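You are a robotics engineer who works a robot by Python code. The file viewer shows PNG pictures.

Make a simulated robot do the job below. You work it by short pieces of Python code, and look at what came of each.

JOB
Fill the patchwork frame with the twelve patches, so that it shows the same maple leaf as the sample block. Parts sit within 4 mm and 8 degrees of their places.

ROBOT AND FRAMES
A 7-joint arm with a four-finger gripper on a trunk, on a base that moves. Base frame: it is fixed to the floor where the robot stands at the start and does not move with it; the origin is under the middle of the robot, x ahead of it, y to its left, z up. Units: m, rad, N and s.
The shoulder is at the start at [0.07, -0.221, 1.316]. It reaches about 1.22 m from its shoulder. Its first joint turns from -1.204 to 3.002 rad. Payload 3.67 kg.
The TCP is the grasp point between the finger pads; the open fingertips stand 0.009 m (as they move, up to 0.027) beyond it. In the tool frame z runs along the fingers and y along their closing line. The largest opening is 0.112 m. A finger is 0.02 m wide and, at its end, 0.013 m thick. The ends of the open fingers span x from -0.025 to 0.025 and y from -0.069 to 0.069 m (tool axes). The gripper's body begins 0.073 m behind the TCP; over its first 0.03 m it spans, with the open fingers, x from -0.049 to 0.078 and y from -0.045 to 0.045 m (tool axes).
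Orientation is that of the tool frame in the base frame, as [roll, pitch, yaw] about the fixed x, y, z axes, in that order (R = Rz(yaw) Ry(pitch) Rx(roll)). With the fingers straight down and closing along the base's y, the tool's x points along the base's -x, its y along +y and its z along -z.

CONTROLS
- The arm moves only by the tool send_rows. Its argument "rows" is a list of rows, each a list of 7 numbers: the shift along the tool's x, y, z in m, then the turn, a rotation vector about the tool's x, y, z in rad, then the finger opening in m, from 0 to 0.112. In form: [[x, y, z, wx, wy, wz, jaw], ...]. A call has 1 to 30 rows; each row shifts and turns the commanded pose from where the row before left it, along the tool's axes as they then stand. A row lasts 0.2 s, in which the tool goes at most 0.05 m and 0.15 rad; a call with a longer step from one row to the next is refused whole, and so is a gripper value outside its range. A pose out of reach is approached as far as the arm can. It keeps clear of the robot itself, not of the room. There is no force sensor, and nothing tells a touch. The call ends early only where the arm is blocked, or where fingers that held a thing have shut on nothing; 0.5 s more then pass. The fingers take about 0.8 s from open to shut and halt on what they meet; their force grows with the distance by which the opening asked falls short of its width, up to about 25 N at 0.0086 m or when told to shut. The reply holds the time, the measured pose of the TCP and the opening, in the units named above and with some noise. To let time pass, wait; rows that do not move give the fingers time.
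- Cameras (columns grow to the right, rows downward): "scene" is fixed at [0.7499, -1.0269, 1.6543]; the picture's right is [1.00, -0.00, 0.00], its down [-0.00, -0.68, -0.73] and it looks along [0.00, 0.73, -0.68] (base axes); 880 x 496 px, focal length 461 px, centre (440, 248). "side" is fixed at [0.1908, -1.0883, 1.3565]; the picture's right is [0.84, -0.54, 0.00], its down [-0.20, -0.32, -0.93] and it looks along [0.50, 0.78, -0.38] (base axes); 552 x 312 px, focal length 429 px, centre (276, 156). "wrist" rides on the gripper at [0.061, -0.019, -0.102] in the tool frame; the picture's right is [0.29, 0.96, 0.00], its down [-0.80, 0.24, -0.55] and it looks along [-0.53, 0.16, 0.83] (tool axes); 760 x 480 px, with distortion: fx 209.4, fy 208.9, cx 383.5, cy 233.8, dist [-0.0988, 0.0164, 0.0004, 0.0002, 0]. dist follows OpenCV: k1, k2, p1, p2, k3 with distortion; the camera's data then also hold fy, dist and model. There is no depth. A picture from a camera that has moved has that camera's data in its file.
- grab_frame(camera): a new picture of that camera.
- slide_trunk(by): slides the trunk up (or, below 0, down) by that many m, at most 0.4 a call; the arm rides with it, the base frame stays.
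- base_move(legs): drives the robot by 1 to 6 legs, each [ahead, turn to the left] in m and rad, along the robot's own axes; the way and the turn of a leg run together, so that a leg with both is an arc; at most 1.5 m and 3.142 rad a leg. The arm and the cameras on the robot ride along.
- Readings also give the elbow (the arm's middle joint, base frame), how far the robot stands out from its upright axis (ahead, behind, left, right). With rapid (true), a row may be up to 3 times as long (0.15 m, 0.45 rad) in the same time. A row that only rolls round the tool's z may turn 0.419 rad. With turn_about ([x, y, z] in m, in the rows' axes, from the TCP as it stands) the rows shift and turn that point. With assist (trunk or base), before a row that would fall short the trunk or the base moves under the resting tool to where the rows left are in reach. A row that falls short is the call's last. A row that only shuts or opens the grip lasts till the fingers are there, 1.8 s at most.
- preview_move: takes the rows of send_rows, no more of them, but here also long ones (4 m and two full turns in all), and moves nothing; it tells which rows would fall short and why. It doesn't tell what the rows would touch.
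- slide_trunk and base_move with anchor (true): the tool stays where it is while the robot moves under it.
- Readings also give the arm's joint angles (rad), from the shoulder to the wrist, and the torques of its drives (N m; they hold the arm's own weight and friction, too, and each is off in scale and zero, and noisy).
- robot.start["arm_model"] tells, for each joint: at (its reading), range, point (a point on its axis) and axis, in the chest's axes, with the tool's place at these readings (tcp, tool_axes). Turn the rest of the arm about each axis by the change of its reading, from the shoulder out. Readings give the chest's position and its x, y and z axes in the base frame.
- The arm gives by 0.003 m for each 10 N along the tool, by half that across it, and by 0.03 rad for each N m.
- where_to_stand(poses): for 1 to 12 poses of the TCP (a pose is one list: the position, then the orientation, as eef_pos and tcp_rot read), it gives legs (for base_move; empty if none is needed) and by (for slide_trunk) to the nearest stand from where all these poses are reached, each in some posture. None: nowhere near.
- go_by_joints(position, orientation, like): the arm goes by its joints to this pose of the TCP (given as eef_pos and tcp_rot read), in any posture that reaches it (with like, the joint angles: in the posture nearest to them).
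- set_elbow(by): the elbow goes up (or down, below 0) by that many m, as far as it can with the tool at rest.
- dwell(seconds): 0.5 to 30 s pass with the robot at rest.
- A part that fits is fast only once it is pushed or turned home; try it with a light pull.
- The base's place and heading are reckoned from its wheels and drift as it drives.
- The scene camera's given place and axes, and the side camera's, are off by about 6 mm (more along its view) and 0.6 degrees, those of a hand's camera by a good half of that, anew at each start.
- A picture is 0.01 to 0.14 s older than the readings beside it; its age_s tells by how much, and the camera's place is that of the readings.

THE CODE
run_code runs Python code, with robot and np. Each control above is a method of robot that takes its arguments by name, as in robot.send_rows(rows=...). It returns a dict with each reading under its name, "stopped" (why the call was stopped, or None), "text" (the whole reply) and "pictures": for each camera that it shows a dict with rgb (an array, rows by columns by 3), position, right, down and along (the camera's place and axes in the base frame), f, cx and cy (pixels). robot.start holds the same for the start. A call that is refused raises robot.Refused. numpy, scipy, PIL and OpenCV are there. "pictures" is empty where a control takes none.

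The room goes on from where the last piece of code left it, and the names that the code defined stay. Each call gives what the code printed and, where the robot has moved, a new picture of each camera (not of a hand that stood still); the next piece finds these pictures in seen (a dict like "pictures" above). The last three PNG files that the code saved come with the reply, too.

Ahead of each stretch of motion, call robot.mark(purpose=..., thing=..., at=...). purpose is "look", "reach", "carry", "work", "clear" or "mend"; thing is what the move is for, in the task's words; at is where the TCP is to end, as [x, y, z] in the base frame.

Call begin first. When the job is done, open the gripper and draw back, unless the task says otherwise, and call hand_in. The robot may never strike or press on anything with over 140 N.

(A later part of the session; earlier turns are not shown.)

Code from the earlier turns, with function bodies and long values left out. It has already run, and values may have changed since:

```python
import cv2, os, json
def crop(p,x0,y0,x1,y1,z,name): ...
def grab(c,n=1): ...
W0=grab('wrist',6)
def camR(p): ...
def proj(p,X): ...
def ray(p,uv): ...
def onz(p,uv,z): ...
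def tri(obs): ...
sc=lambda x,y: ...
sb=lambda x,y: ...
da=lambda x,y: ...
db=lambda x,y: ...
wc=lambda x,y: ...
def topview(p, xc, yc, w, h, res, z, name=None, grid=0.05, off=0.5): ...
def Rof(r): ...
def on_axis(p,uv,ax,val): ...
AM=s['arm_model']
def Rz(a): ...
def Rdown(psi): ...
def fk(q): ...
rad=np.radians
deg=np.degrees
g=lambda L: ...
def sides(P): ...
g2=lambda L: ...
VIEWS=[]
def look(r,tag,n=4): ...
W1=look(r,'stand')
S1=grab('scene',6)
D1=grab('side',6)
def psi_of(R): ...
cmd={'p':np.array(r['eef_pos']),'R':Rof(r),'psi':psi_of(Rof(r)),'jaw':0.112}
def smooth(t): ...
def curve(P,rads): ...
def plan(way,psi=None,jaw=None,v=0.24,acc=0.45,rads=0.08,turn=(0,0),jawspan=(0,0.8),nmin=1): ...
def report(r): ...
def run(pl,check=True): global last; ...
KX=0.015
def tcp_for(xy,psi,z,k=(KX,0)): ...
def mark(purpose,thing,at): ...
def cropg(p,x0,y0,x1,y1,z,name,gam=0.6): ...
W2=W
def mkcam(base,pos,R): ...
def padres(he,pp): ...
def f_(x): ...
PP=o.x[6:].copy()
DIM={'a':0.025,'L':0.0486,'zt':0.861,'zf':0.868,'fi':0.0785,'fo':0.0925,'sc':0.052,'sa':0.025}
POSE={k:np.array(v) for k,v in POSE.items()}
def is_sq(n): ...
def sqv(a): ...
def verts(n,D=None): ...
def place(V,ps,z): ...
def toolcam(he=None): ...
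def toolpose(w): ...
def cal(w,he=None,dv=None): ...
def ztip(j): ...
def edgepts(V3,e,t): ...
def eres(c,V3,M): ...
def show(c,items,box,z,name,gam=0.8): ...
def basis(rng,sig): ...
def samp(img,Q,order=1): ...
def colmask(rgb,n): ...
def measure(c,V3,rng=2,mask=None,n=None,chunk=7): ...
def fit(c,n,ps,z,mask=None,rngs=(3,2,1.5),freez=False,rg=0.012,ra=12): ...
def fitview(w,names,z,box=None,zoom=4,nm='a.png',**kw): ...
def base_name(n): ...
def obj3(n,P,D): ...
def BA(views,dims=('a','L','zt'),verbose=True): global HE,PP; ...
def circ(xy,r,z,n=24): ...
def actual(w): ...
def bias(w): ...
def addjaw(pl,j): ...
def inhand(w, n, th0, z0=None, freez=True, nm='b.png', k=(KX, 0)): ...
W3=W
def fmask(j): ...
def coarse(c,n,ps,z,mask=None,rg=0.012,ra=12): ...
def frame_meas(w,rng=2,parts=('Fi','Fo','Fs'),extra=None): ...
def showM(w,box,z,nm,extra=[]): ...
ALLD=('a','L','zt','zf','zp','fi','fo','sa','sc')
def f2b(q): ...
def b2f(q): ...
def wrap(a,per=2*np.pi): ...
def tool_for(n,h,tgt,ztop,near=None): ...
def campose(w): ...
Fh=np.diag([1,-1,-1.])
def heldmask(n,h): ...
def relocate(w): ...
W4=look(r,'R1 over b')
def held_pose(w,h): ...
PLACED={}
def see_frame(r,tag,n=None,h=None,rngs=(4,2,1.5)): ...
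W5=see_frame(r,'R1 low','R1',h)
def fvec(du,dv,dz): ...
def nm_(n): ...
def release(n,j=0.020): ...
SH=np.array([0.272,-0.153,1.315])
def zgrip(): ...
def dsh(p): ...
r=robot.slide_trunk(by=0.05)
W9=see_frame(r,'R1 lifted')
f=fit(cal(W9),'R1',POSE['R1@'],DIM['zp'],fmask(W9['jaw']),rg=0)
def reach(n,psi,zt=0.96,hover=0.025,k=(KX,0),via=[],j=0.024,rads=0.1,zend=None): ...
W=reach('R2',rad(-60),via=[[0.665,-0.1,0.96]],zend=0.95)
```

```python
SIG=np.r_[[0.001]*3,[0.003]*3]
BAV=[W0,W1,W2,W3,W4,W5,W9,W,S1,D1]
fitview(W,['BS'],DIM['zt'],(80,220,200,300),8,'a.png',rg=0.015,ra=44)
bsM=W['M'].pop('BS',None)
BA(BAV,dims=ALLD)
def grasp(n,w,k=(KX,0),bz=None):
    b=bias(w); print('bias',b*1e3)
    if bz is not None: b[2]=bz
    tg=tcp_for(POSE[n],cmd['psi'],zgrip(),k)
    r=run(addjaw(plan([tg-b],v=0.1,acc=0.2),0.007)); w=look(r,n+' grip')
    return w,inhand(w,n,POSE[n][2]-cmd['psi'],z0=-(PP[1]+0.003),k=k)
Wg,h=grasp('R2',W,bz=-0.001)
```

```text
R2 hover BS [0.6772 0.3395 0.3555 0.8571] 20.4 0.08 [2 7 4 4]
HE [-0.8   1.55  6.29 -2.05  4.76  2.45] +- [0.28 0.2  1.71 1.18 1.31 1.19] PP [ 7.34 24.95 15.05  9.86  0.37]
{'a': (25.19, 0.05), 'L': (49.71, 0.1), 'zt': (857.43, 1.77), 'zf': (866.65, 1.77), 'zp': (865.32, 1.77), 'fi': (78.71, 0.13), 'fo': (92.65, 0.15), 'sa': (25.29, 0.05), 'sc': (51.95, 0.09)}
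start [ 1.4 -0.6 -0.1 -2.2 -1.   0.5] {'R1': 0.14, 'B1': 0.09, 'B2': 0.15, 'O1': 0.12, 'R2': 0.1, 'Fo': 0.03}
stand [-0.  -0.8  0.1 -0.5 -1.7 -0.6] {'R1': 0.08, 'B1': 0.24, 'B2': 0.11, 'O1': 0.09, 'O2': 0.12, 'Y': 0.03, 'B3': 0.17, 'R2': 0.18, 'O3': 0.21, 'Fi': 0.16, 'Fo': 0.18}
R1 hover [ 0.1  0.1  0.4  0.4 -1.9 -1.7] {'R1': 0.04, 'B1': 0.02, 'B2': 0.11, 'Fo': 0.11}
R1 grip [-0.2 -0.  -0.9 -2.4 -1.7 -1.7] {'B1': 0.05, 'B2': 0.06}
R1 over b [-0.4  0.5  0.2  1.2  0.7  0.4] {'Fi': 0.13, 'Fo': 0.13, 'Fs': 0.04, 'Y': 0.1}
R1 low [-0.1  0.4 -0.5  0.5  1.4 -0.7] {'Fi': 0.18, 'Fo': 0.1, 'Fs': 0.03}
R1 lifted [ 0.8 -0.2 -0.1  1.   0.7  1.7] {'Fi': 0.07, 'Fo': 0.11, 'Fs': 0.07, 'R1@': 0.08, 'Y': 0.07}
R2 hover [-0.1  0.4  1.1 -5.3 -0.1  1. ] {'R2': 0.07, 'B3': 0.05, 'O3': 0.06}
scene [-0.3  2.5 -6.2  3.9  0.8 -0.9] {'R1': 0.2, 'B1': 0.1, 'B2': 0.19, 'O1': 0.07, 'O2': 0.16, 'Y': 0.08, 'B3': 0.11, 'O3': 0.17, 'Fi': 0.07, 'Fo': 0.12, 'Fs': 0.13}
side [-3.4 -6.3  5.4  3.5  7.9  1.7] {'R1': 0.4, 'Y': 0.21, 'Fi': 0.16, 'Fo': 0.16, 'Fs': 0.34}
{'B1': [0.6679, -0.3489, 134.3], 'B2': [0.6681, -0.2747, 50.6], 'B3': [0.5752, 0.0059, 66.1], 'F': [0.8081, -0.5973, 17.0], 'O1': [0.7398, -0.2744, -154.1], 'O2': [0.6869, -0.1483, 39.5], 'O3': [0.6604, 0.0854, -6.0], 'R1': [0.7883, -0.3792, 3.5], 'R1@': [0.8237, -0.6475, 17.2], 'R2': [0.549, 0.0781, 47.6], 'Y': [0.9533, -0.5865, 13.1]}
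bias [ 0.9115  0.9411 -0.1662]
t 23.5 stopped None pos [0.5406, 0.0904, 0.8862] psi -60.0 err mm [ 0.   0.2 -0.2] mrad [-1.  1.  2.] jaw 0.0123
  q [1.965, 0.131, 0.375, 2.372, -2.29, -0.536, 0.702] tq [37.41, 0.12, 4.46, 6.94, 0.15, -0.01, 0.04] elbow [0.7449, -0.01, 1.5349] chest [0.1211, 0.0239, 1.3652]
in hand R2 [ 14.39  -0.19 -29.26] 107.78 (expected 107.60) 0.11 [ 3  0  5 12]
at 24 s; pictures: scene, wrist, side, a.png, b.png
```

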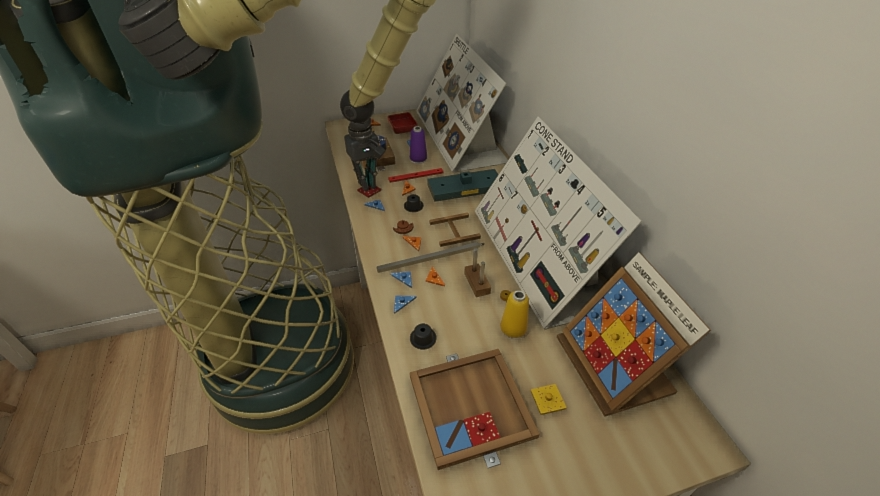

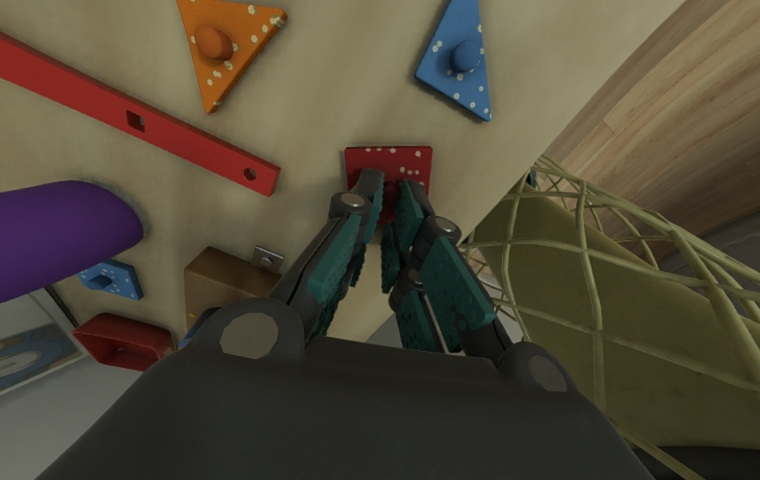

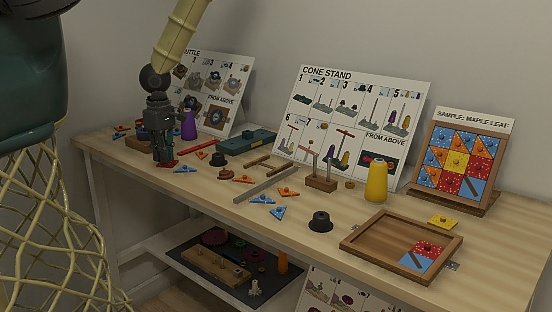

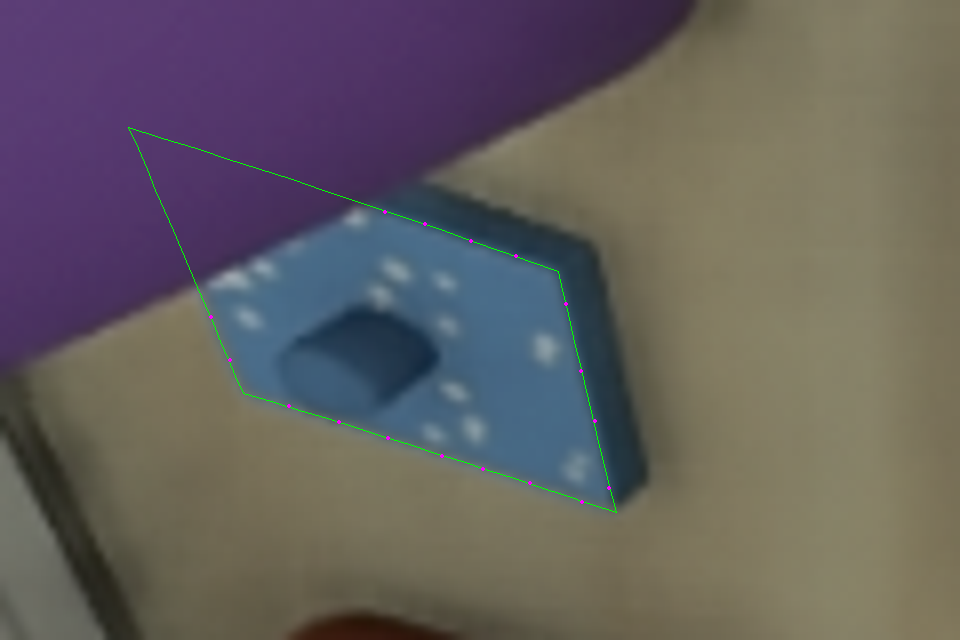

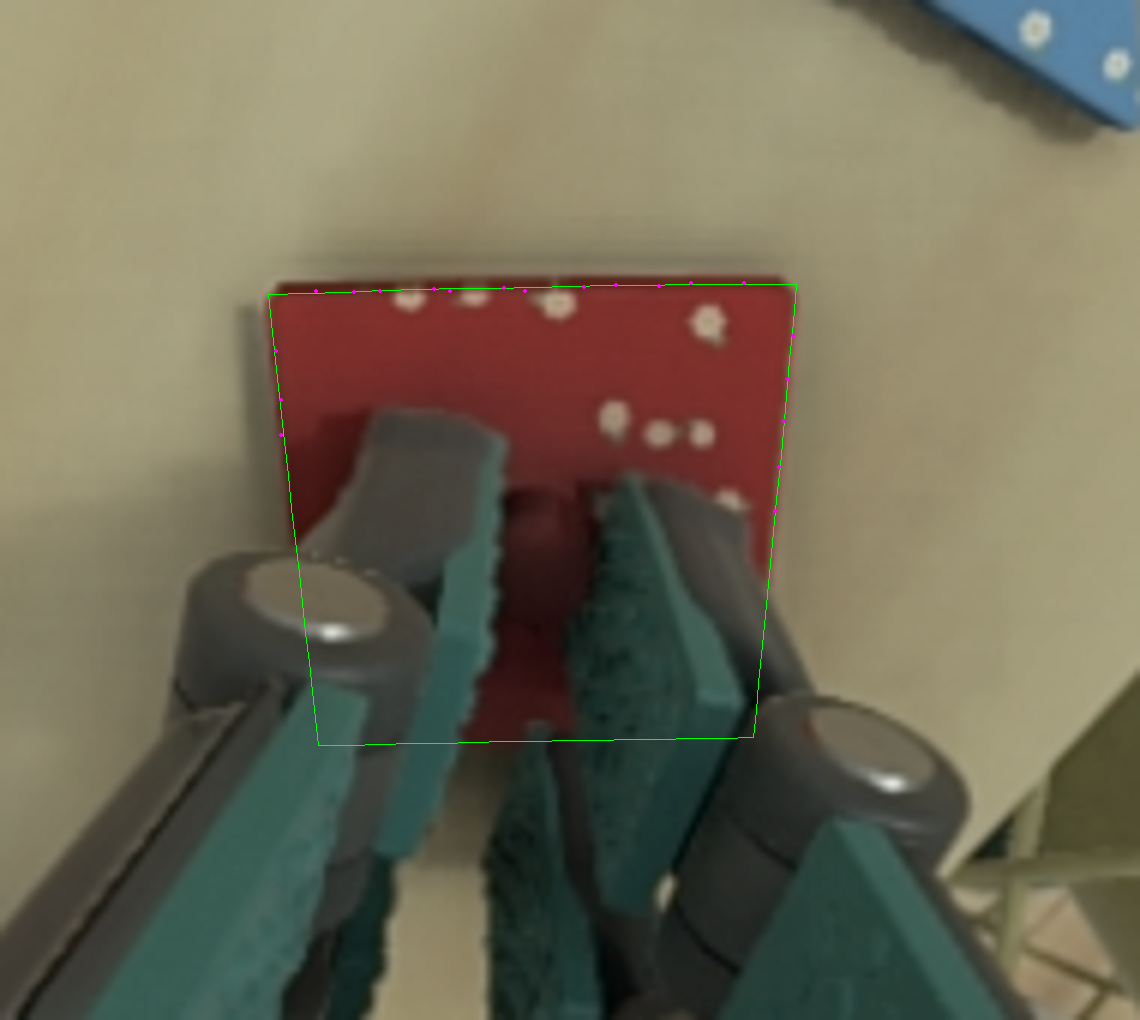

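```python
POSE['BS']=np.array([0.678,0.343,rad(20.4)])
def refine_h(w,n,h,others):
    if others:
        fitview(w,others,DIM['zt'],rg=0.003,ra=2); relocate(w)
    p,R=actual(w); X=p+R@Fh@np.array([h[0],h[1],0]); z=DIM['zt']-X[2]; print('z from table %.2f, from size %.2f'%(z*1e3,h[3]*1e3),'bias',bias(w)*1e3)
    return inhand(w,n,h[2],z0=(0.7*z+0.3*h[3]) if others else (z+h[3])/2,freez=False,k=h[:2],nm=None)
h=refine_h(Wg,'R2',h,['B3','O3'])
def patch_meas(w,rng=2,extra=None):
    c=cal(w); m=fmask(w['jaw']) if 'dist' in w else np.zeros(w['rgb'].shape[:2],np.uint8)
    if extra is not None: m=m|extra
    for n in PLACED:
        X=np.r_[circ(POSE[n+'@'],0.007,DIM['zp']),circ(POSE[n+'@'],0.007,DIM['zp']+0.0095)]
        cv2.fillConvexPoly(m,cv2.convexHull((proj(c,X)-.5).round().astype(np.int32)),1)
    out={}
    for n in PLACED:
        M=measure(c,obj3(n+'@',POSE,DIM),rng,m,n)
        if M is not None: out[n+'@']=M
    return out
def see_frame(r,tag,n=None,h=None,rngs=(4,2,1.5),img='a.png'):
    w=look(r,tag); ex=heldmask(n,h) if n else None
    for rn in rngs: frame_meas(w,rn,extra=ex); relocate(w)
    w['M'].update(patch_meas(w,1.5,ex)); relocate(w)
    print(' dv',(w['dv']*1e3).round(1),'bias',(bias(w)*1e3).round(2),{k:(len(M),round(float(np.median(np.abs(eres(cal(w),obj3(k,POSE,DIM),M)))),2)) for k,M in w['M'].items()},'chest z',r['chest axes'][2])
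    if n:
        q,z=held_pose(w,h); w['held']=(q,z); print(' held at',(q[:2]*1e3).round(2),'angle',deg(wrap(q[2])).round(2),'top over final %.2f mm'%((z-DIM['zp'])*1e3))
    if img: showM(w,(200,20,600,330),3.6,img)
    return w
def carry(n,h,tgt,near,via=[],zt=0.955,over=0.005,zs=None,rads=0.1):
    tg,psi=tool_for(n,h,tgt,DIM['zf']+0.005+over,near); mark('carry',nm_(n),tg-[0,0,over+0.006])
    pl=plan([np.r_[cmd['p'][:2],zs or zt]]+via+[np.r_[tg[:2],zt+0.01],tg],psi,rads=rads,turn=(0.02,0.02),acc=0.3); print(len(pl[0]),'rows')
    r=run(pl); print(r.get("joints allow a turn about the tool's z of")); return see_frame(r,n+' over',n,h)
W=carry('R2',h,[-0.0515,0.0005,0],rad(-90),via=[[0.665,-0.1,0.955]])
h2=inhand(W,'R2',h[2],z0=h[3],freez=False,nm=None)
```

```text
R2 grip B3 [0.5741 0.0061 1.1529 0.8574] 66.1 0.35 [13  7 13]
R2 grip O3 [ 0.6569  0.0871 -0.1058  0.8574] -6.1 0.02 [17  0  1]
z from table -29.59, from size -29.26 bias [1.6382 0.4605 0.5852]
in hand R2 [ 14.34  -0.19 -29.49] 107.69 (expected 107.78) 0.09 [ 3  0  5 10]
21 rows
t 29.0 stopped None pos [0.7571, -0.5951, 0.9058] psi -90.7 err mm [-1.6  2.5 -0.3] mrad [-3. -3. -2.] jaw 0.0123
  q [2.258, 0.782, -0.812, 1.772, -2.381, 0.374, 0.22] tq [24.41, -25.62, -7.09, -3.39, -0.02, -0.02, 0.15] elbow [0.686, -0.3974, 1.5669] chest [0.1245, 0.0182, 1.3651]
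[3.142, -3.491]
 dv [ 0.7  1.5 -0.1  3.  -2.6 -0.4] bias [-2.21  3.8   0.02] {'Fi': (50, 0.2), 'Fo': (36, 0.16), 'Fs': (50, 0.1), 'R1@': (49, 0.13)} chest z [0.0024, -0.0049, 1.0]
 held at [-52.76   4.85] angle -0.09 top over final 11.35 mm
in hand R2 [ 14.29  -0.12 -29.49] 107.36 (expected 107.69) 0.1 [ 3  0  5 10]
at 29 s; pictures: scene, wrist, side, a.png
```

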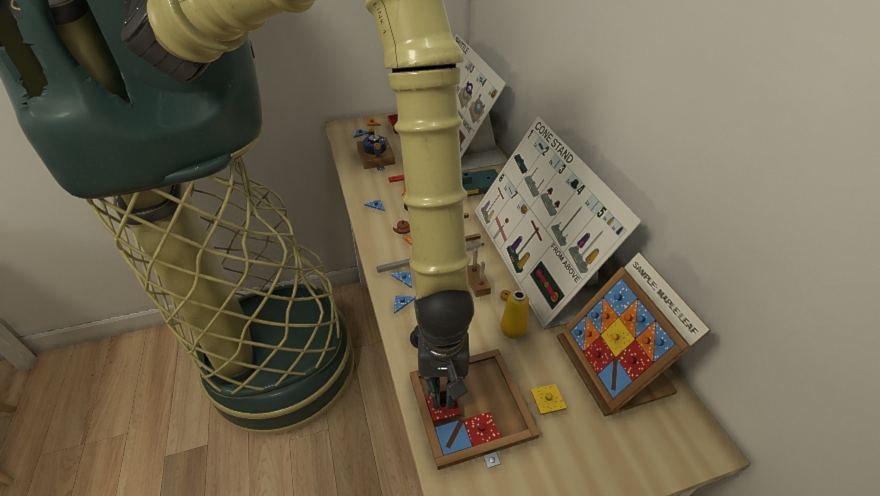

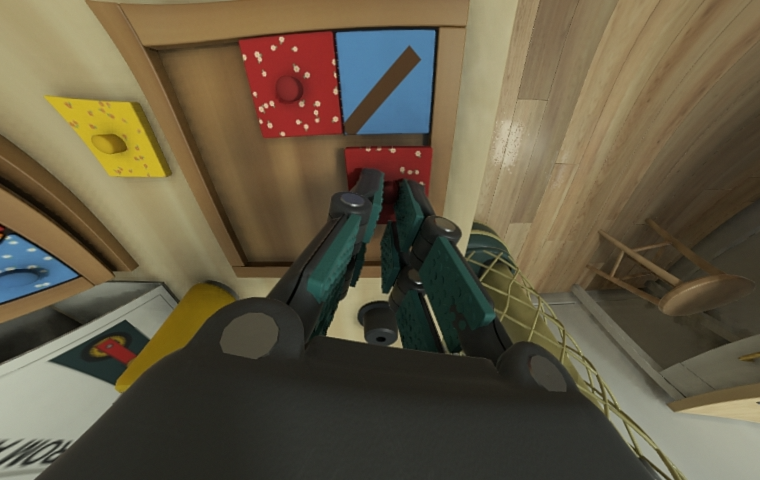

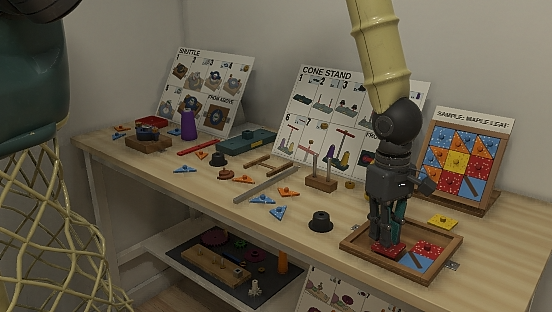

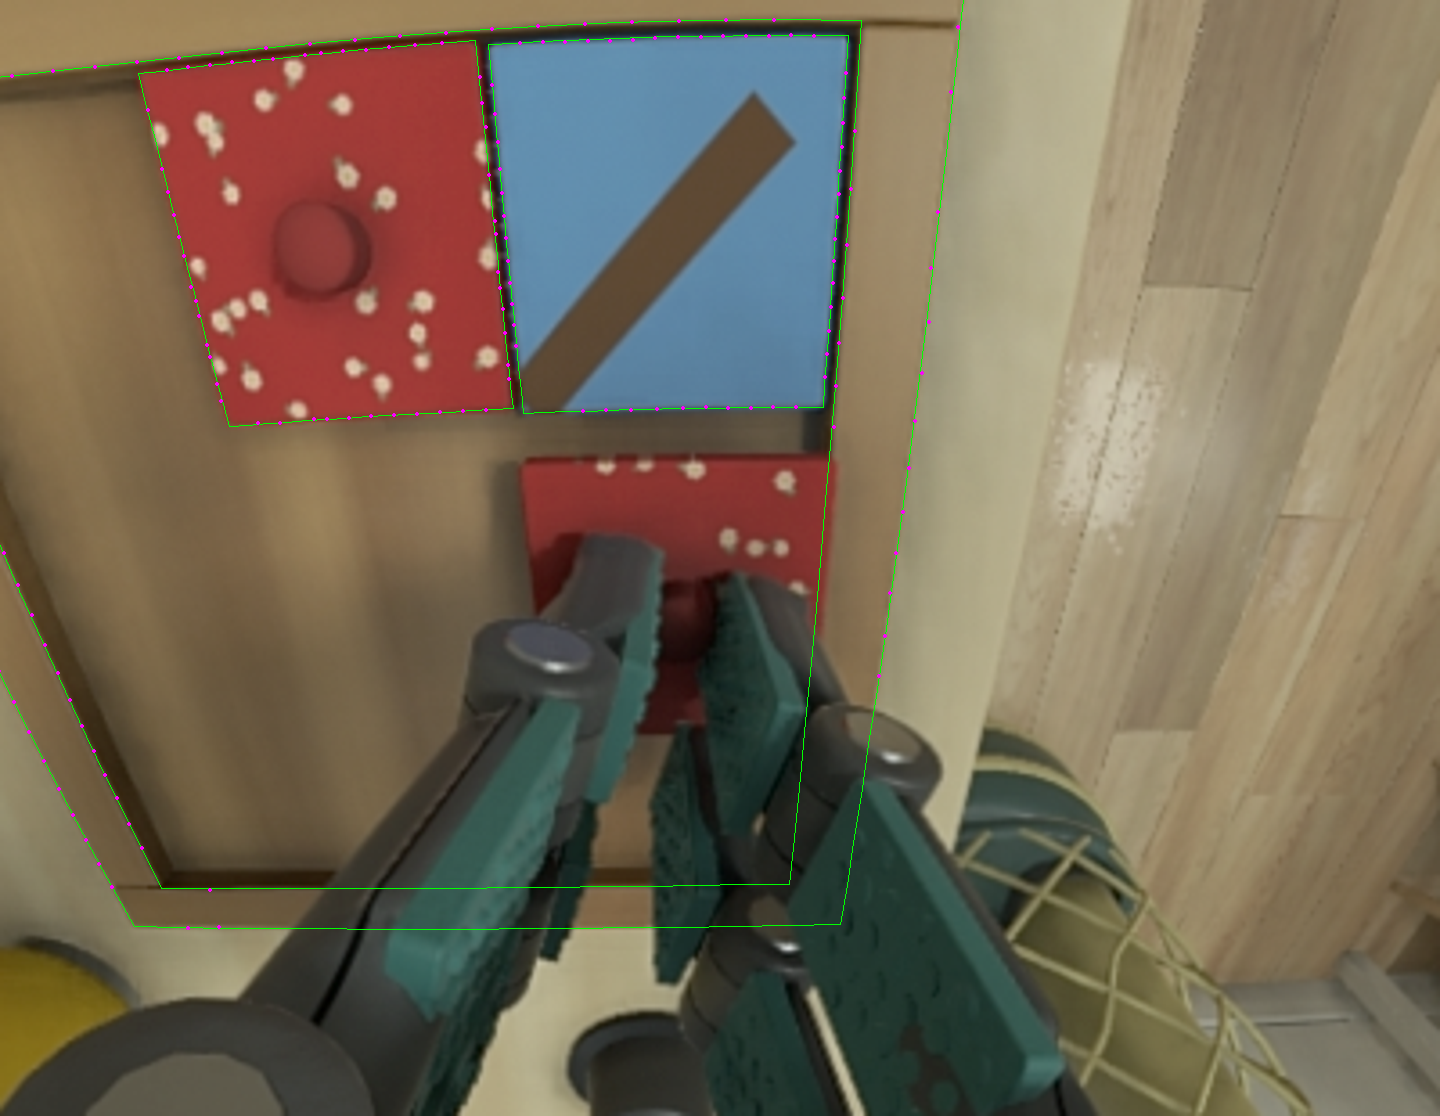

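```python
Wa=W
r=robot.dwell(seconds=2); last=r; report(r); W=see_frame(r,'R2 over b','R2',h,img=None)
```

```text
t 31.0 stopped None pos [0.7572, -0.5952, 0.9056] psi -90.7 err mm [-1.5  2.4 -0.5] mrad [-2. -3. -2.] jaw 0.0123
  q [2.25, 0.787, -0.81, 1.759, -2.382, 0.382, 0.222] tq [24.59, -25.52, -6.16, -4.45, -0.13, 0.04, 0.05] elbow [0.6874, -0.3995, 1.5608] chest [0.1215, 0.021, 1.3645]
 dv [ 0.6  1.6 -0.1  2.2 -2.8 -0.2] bias [-2.16  3.82 -0.19] {'Fi': (50, 0.14), 'Fo': (36, 0.19), 'Fs': (50, 0.09), 'R1@': (50, 0.15)} chest z [0.001, -0.0018, 1.0]
 held at [-52.7    4.86] angle -0.08 top over final 11.14 mm
at 31 s; pictures: scene, wrist, side
```

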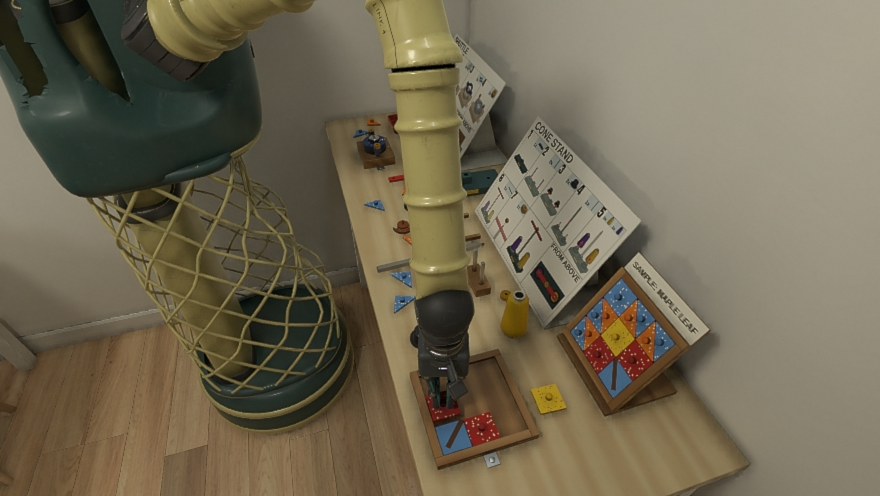

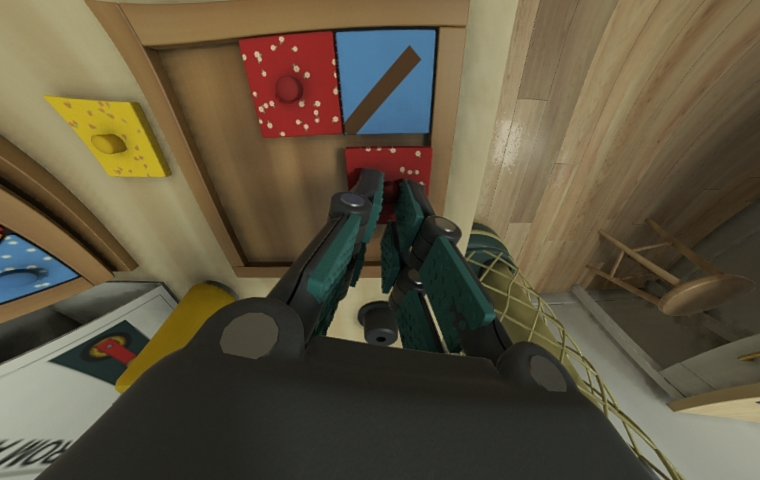

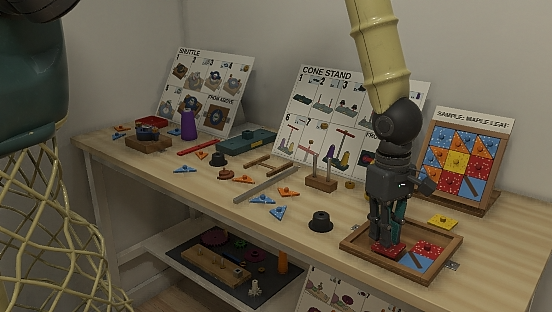

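```python
LOG=[]
def goto(n,h,w,tgt,dz,first=0.002,nmin=4,tag='step',img='a.png'):
    # tgt: (u mm, v mm, angle deg); dz: top over final, mm; sideways first, then straight down
    q,z=w['held']; b0=f2b(q); b1=f2b([tgt[0]*1e-3,tgt[1]*1e-3,rad(tgt[2])]); da=wrap(b1[2]-b0[2],np.pi/2 if is_sq(n) else 2*np.pi)
    d=np.r_[b1[:2]-b0[:2],0]-(Rdown(cmd['psi']+da)-Rdown(cmd['psi']))@Fh@np.array([h[0],h[1],0]); Z=DIM['zp']+dz*1e-3-z
    way=[cmd['p']+d+[0,0,-first],cmd['p']+d+[0,0,Z]] if Z<-first-0.002 else [cmd['p']+d+[0,0,Z]]
    print('move',(Rz(-POSE['F'][2])@d*1e3)[:2].round(2),'%.2f'%(Z*1e3),'turn %.2f'%deg(da))
    r=run(plan(way,cmd['psi']+da,rads=0.001,nmin=nmin,turn=(0,max(0,-Z-first-0.001) if len(way)>1 else 0)))
    w2=see_frame(r,n+' '+tag,n,h,img=img); q2,z2=w2['held']
    e=np.r_[q2[:2]*1e3-tgt[:2],(z2-DIM['zp'])*1e3-dz,deg(wrap(q2[2]-rad(tgt[2]),np.pi/2))]; print(' miss (u,v,z,angle)',e.round(2))
    LOG.append((n,tag,np.r_[(Rz(-POSE['F'][2])@d*1e3)[:2],Z*1e3,deg(da)].round(2),e.round(2))); return w2
h[2]=(h[2]+h2[2])/2; W['held']=held_pose(W,h); Wb=W
W=goto('R2',h,W,(-51.7,0.6,0),1.0,tag='in')
```

```text
move [ 0.95 -4.24] -10.14 turn 0.24
t 32.8 stopped None pos [0.7594, -0.6002, 0.8951] psi -90.5 err mm [-1.4  1.1 -0.9] mrad [ 2. -1. -5.] jaw 0.0123
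  q [2.225, 0.801, -0.796, 1.733, -2.381, 0.389, 0.222] tq [24.07, -25.17, -7.21, -5.05, -0.01, -0.34, 0.03] elbow [0.687, -0.3986, 1.5497] chest [0.1219, 0.0208, 1.3647]
 dv [ 0.4  0.9  0.2 -0.3 -3.6 -0.6] bias [-0.9   1.89 -0.37] {'Fi': (54, 0.21), 'Fo': (46, 0.22), 'Fs': (43, 0.11), 'R1@': (50, 0.19)} chest z [0.0015, -0.0026, 1.0]
 held at [-51.11  -1.53] angle -0.22 top over final 0.79 mm
 miss (u,v,z,angle) [ 0.59 -2.13 -0.21 -0.22]
at 33 s; pictures: scene, wrist, side, a.png
```

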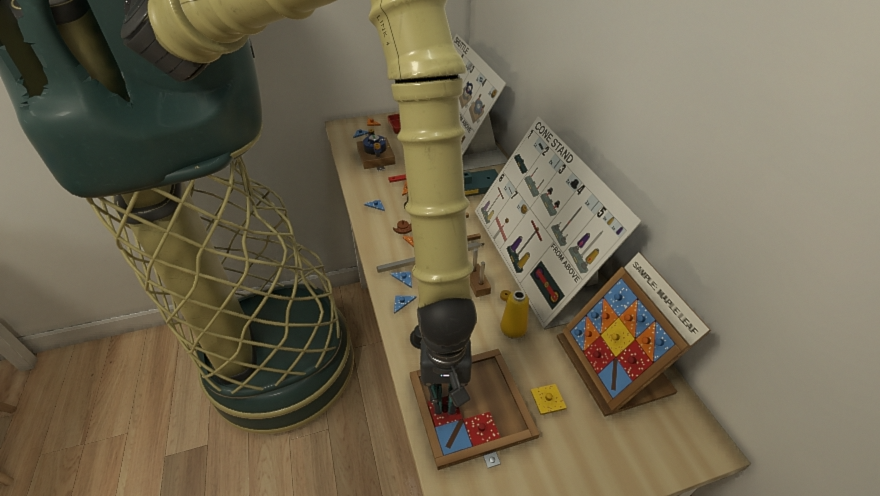

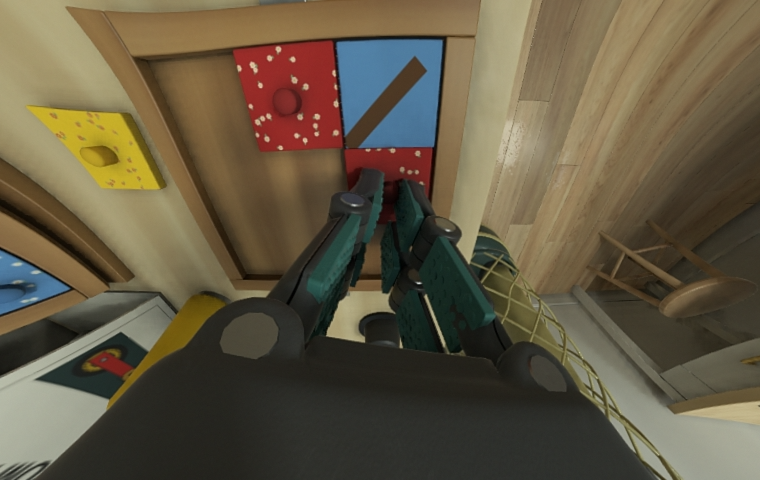

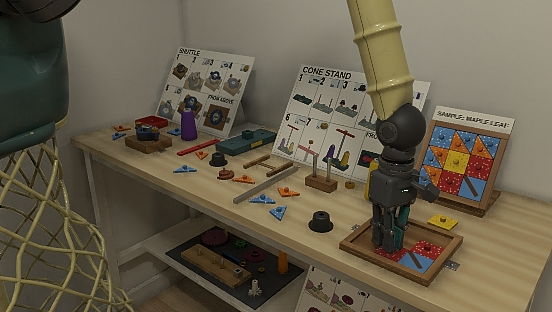

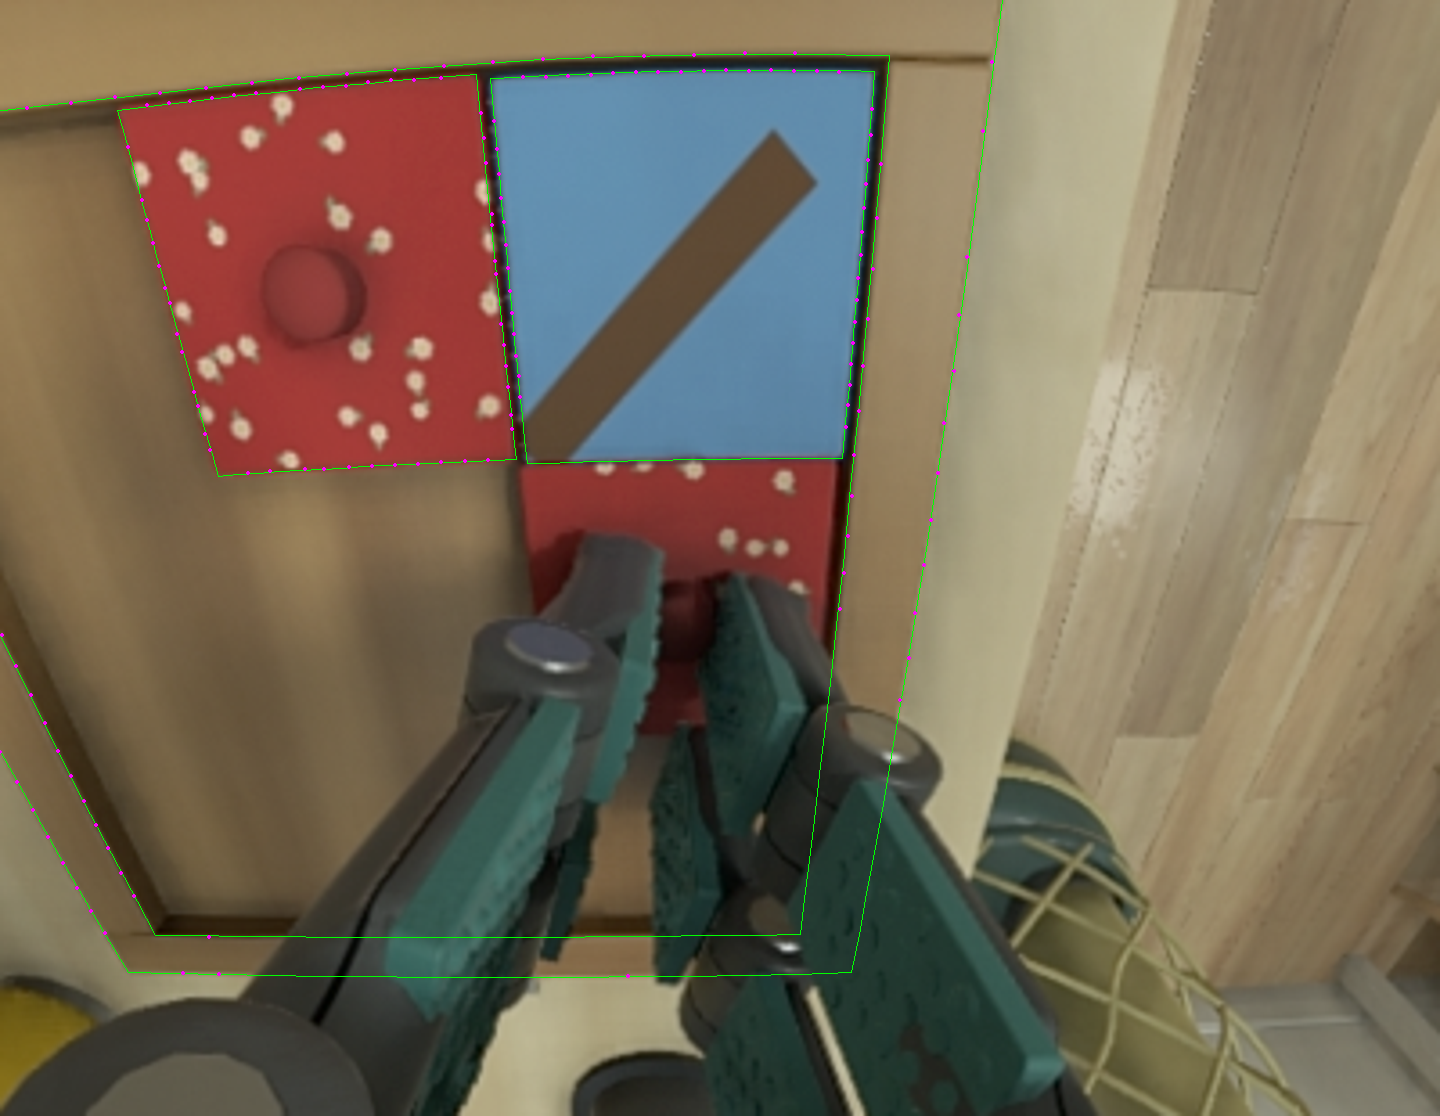

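```python
Wc=W
W=goto('R2',h,W,(-52.5,-0.7,0),0.6,tag='trim',nmin=2,img=None)
```

```text
move [-1.44  0.85] -0.19 turn 0.22
t 33.4 stopped None pos [0.76, -0.6004, 0.8958] psi -90.3 err mm [ 0.8  0.5 -0. ] mrad [ 5. -1. -1.] jaw 0.0123
  q [2.22, 0.806, -0.792, 1.728, -2.384, 0.394, 0.215] tq [24.21, -24.89, -8.29, -4.18, 0.1, -0.51, -0.11] elbow [0.6872, -0.4029, 1.5505] chest [0.1227, 0.0238, 1.3637]
 dv [-0.3  1.2 -0.2  0.3 -3.8 -0.2] bias [-0.5   1.23 -0.87] {'Fi': (51, 0.16), 'Fo': (43, 0.23), 'Fs': (43, 0.08), 'R1@': (47, 0.18)} chest z [0.0006, -0.0007, 1.0]
 held at [-52.24  -1.4 ] angle 0.26 top over final 0.07 mm
 miss (u,v,z,angle) [ 0.26 -0.7  -0.53  0.26]
at 33 s; pictures: scene, wrist, side
```

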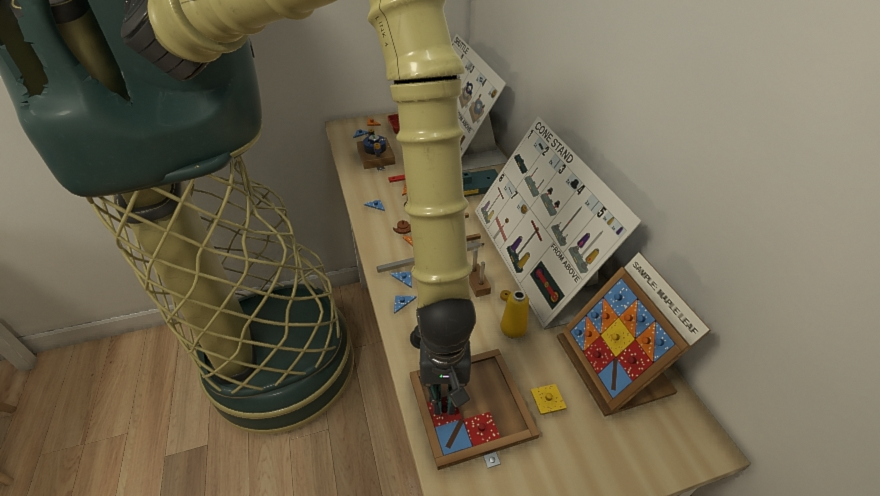

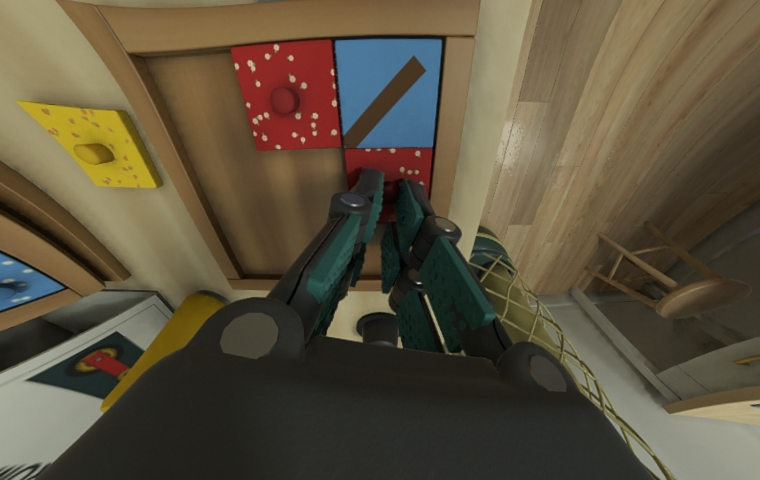

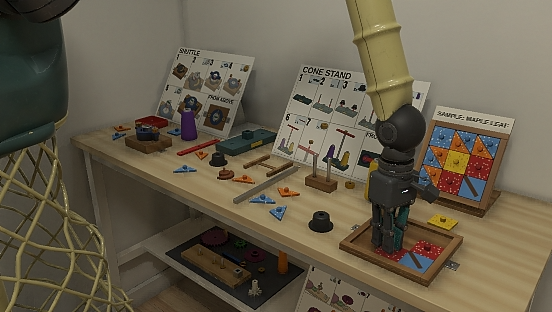

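```python
def done(n,w):
    PLACED[n]=w['held'][0]; POSE[n+'@']=f2b(PLACED[n])
done('R2',W); release('R2')
W=reach('B1',POSE['B1'][2]-np.pi)
res=fitview(W,['B1','O1'],DIM['zt'],(150,20,560,300),3.6,'a.png',rg=0.005,ra=4)
fitview(Wb,['Y'],DIM['zt'],rg=0.003,ra=2)
BAV+=[Wb,W]; BA(BAV,dims=ALLD)
```

```text
t 33.9 stopped None pos [0.7597, -0.6002, 0.8951] psi -90.3 err mm [ 0.5  0.7 -0.7] mrad [ 6. -1. -1.] jaw 0.0202
  q [2.22, 0.806, -0.794, 1.728, -2.384, 0.396, 0.215] tq [24.04, -25.14, -5.89, -3.58, 0.17, -0.09, -0.08] elbow [0.6872, -0.4029, 1.5505] chest [0.1228, 0.0237, 1.3637]
10 rows 0.4783706746755555
t 36.4 stopped None pos [0.6568, -0.3369, 0.91] psi -45.7 err mm [-0.6  1.3 -0.4] mrad [ 5.  0. -4.] jaw 0.0245
  q [2.428, 0.796, -0.538, 2.283, -2.438, -0.195, -0.41] tq [22.82, -24.33, 0.29, 3.99, 0.07, 0.08, 0.05] elbow [0.6536, -0.4073, 1.6061] chest [0.1235, 0.0212, 1.3659]
 chest z [0.0014, -0.0025, 1.0] [4.189, -2.967]
B1 hover B1 [ 0.667  -0.3482  2.3451  0.8574] 134.4 0.1 [ 5 13  1]
B1 hover O1 [ 0.7388 -0.2732 -2.703   0.8574] -154.9 0.11 [10 13  8]
R2 over b Y [ 0.9538 -0.5863  0.2308  0.8574] 13.2 0.2 [15  8 10 12]
HE [-0.78  1.49  6.3  -2.6   4.69  2.63] +- [0.27 0.18 1.71 1.06 1.18 1.15] PP [ 7.36 24.96 15.05  9.86  0.38]
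{'a': (25.22, 0.04), 'L': (49.72, 0.09), 'zt': (857.29, 1.76), 'zf': (866.56, 1.75), 'zp': (865.27, 1.76), 'fi': (78.72, 0.12), 'fo': (92.71, 0.14), 'sa': (25.34, 0.04), 'sc': (51.89, 0.08)}
start [ 0.9 -0.8 -0.1 -2.5 -1.1  0.8] {'R1': 0.14, 'B1': 0.09, 'B2': 0.15, 'O1': 0.13, 'R2': 0.1, 'Fo': 0.04}
stand [-0.2 -0.7  0.2 -1.2 -1.6 -0.5] {'R1': 0.08, 'B1': 0.23, 'B2': 0.11, 'O1': 0.08, 'O2': 0.12, 'Y': 0.02, 'B3': 0.18, 'R2': 0.18, 'O3': 0.22, 'Fi': 0.16, 'Fo': 0.19}
R1 hover [-0.1 -0.1  0.3  0.2 -2.2 -1.6] {'R1': 0.04, 'B1': 0.02, 'B2': 0.11, 'Fo': 0.1}
R1 grip [-0.4 -0.1 -1.  -2.5 -2.  -1.7] {'B1': 0.06, 'B2': 0.07}
R1 over b [-0.5  0.3  0.2  1.3  1.5  0.4] {'Fi': 0.13, 'Fo': 0.13, 'Fs': 0.06, 'Y': 0.12}
R1 low [-0.1  0.2 -0.5  0.5  2.8 -0.8] {'Fi': 0.18, 'Fo': 0.11, 'Fs': 0.04}
R1 lifted [ 0.8 -0.5 -0.   1.   2.   1.9] {'Fi': 0.06, 'Fo': 0.12, 'Fs': 0.09, 'R1@': 0.14, 'Y': 0.07}
R2 hover [-0.4  0.6  1.  -4.8 -0.1  0.9] {'R2': 0.06, 'B3': 0.05, 'O3': 0.06}
scene [-0.4  2.1 -5.9  3.9  1.1 -1. ] {'R1': 0.2, 'B1': 0.1, 'B2': 0.18, 'O1': 0.1, 'O2': 0.17, 'Y': 0.07, 'B3': 0.11, 'O3': 0.17, 'Fi': 0.07, 'Fo': 0.12, 'Fs': 0.08}
side [-4.  -6.6  5.7  3.3  8.   1.6] {'R1': 0.39, 'Y': 0.2, 'Fi': 0.16, 'Fo': 0.16, 'Fs': 0.29}
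R2 over b [ 0.7  1.5  0.2  1.1  0.4 -0.9] {'Fi': 0.15, 'Fo': 0.1, 'Fs': 0.11, 'R1@': 0.11, 'Y': 0.06}
B1 hover [ 0.5 -0.8 -0.2  0.2 -0.8 -1.1] {'B1': 0.1, 'O1': 0.13}
{'B1': [0.6676, -0.349, 134.3], 'B2': [0.6678, -0.2747, 50.6], 'B3': [0.5749, 0.0061, 66.0], 'F': [0.8079, -0.5976, 17.0], 'O1': [0.7395, -0.2742, -154.8], 'O2': [0.6867, -0.1482, 39.5], 'O3': [0.6602, 0.0857, -6.0], 'R1': [0.7881, -0.3793, 3.5], 'R1@': [0.8236, -0.6477, 16.9], 'R2': [0.5487, 0.0784, 47.6], 'Y': [0.9532, -0.5867, 13.2]}
at 36 s; pictures: scene, wrist, side, a.png
```

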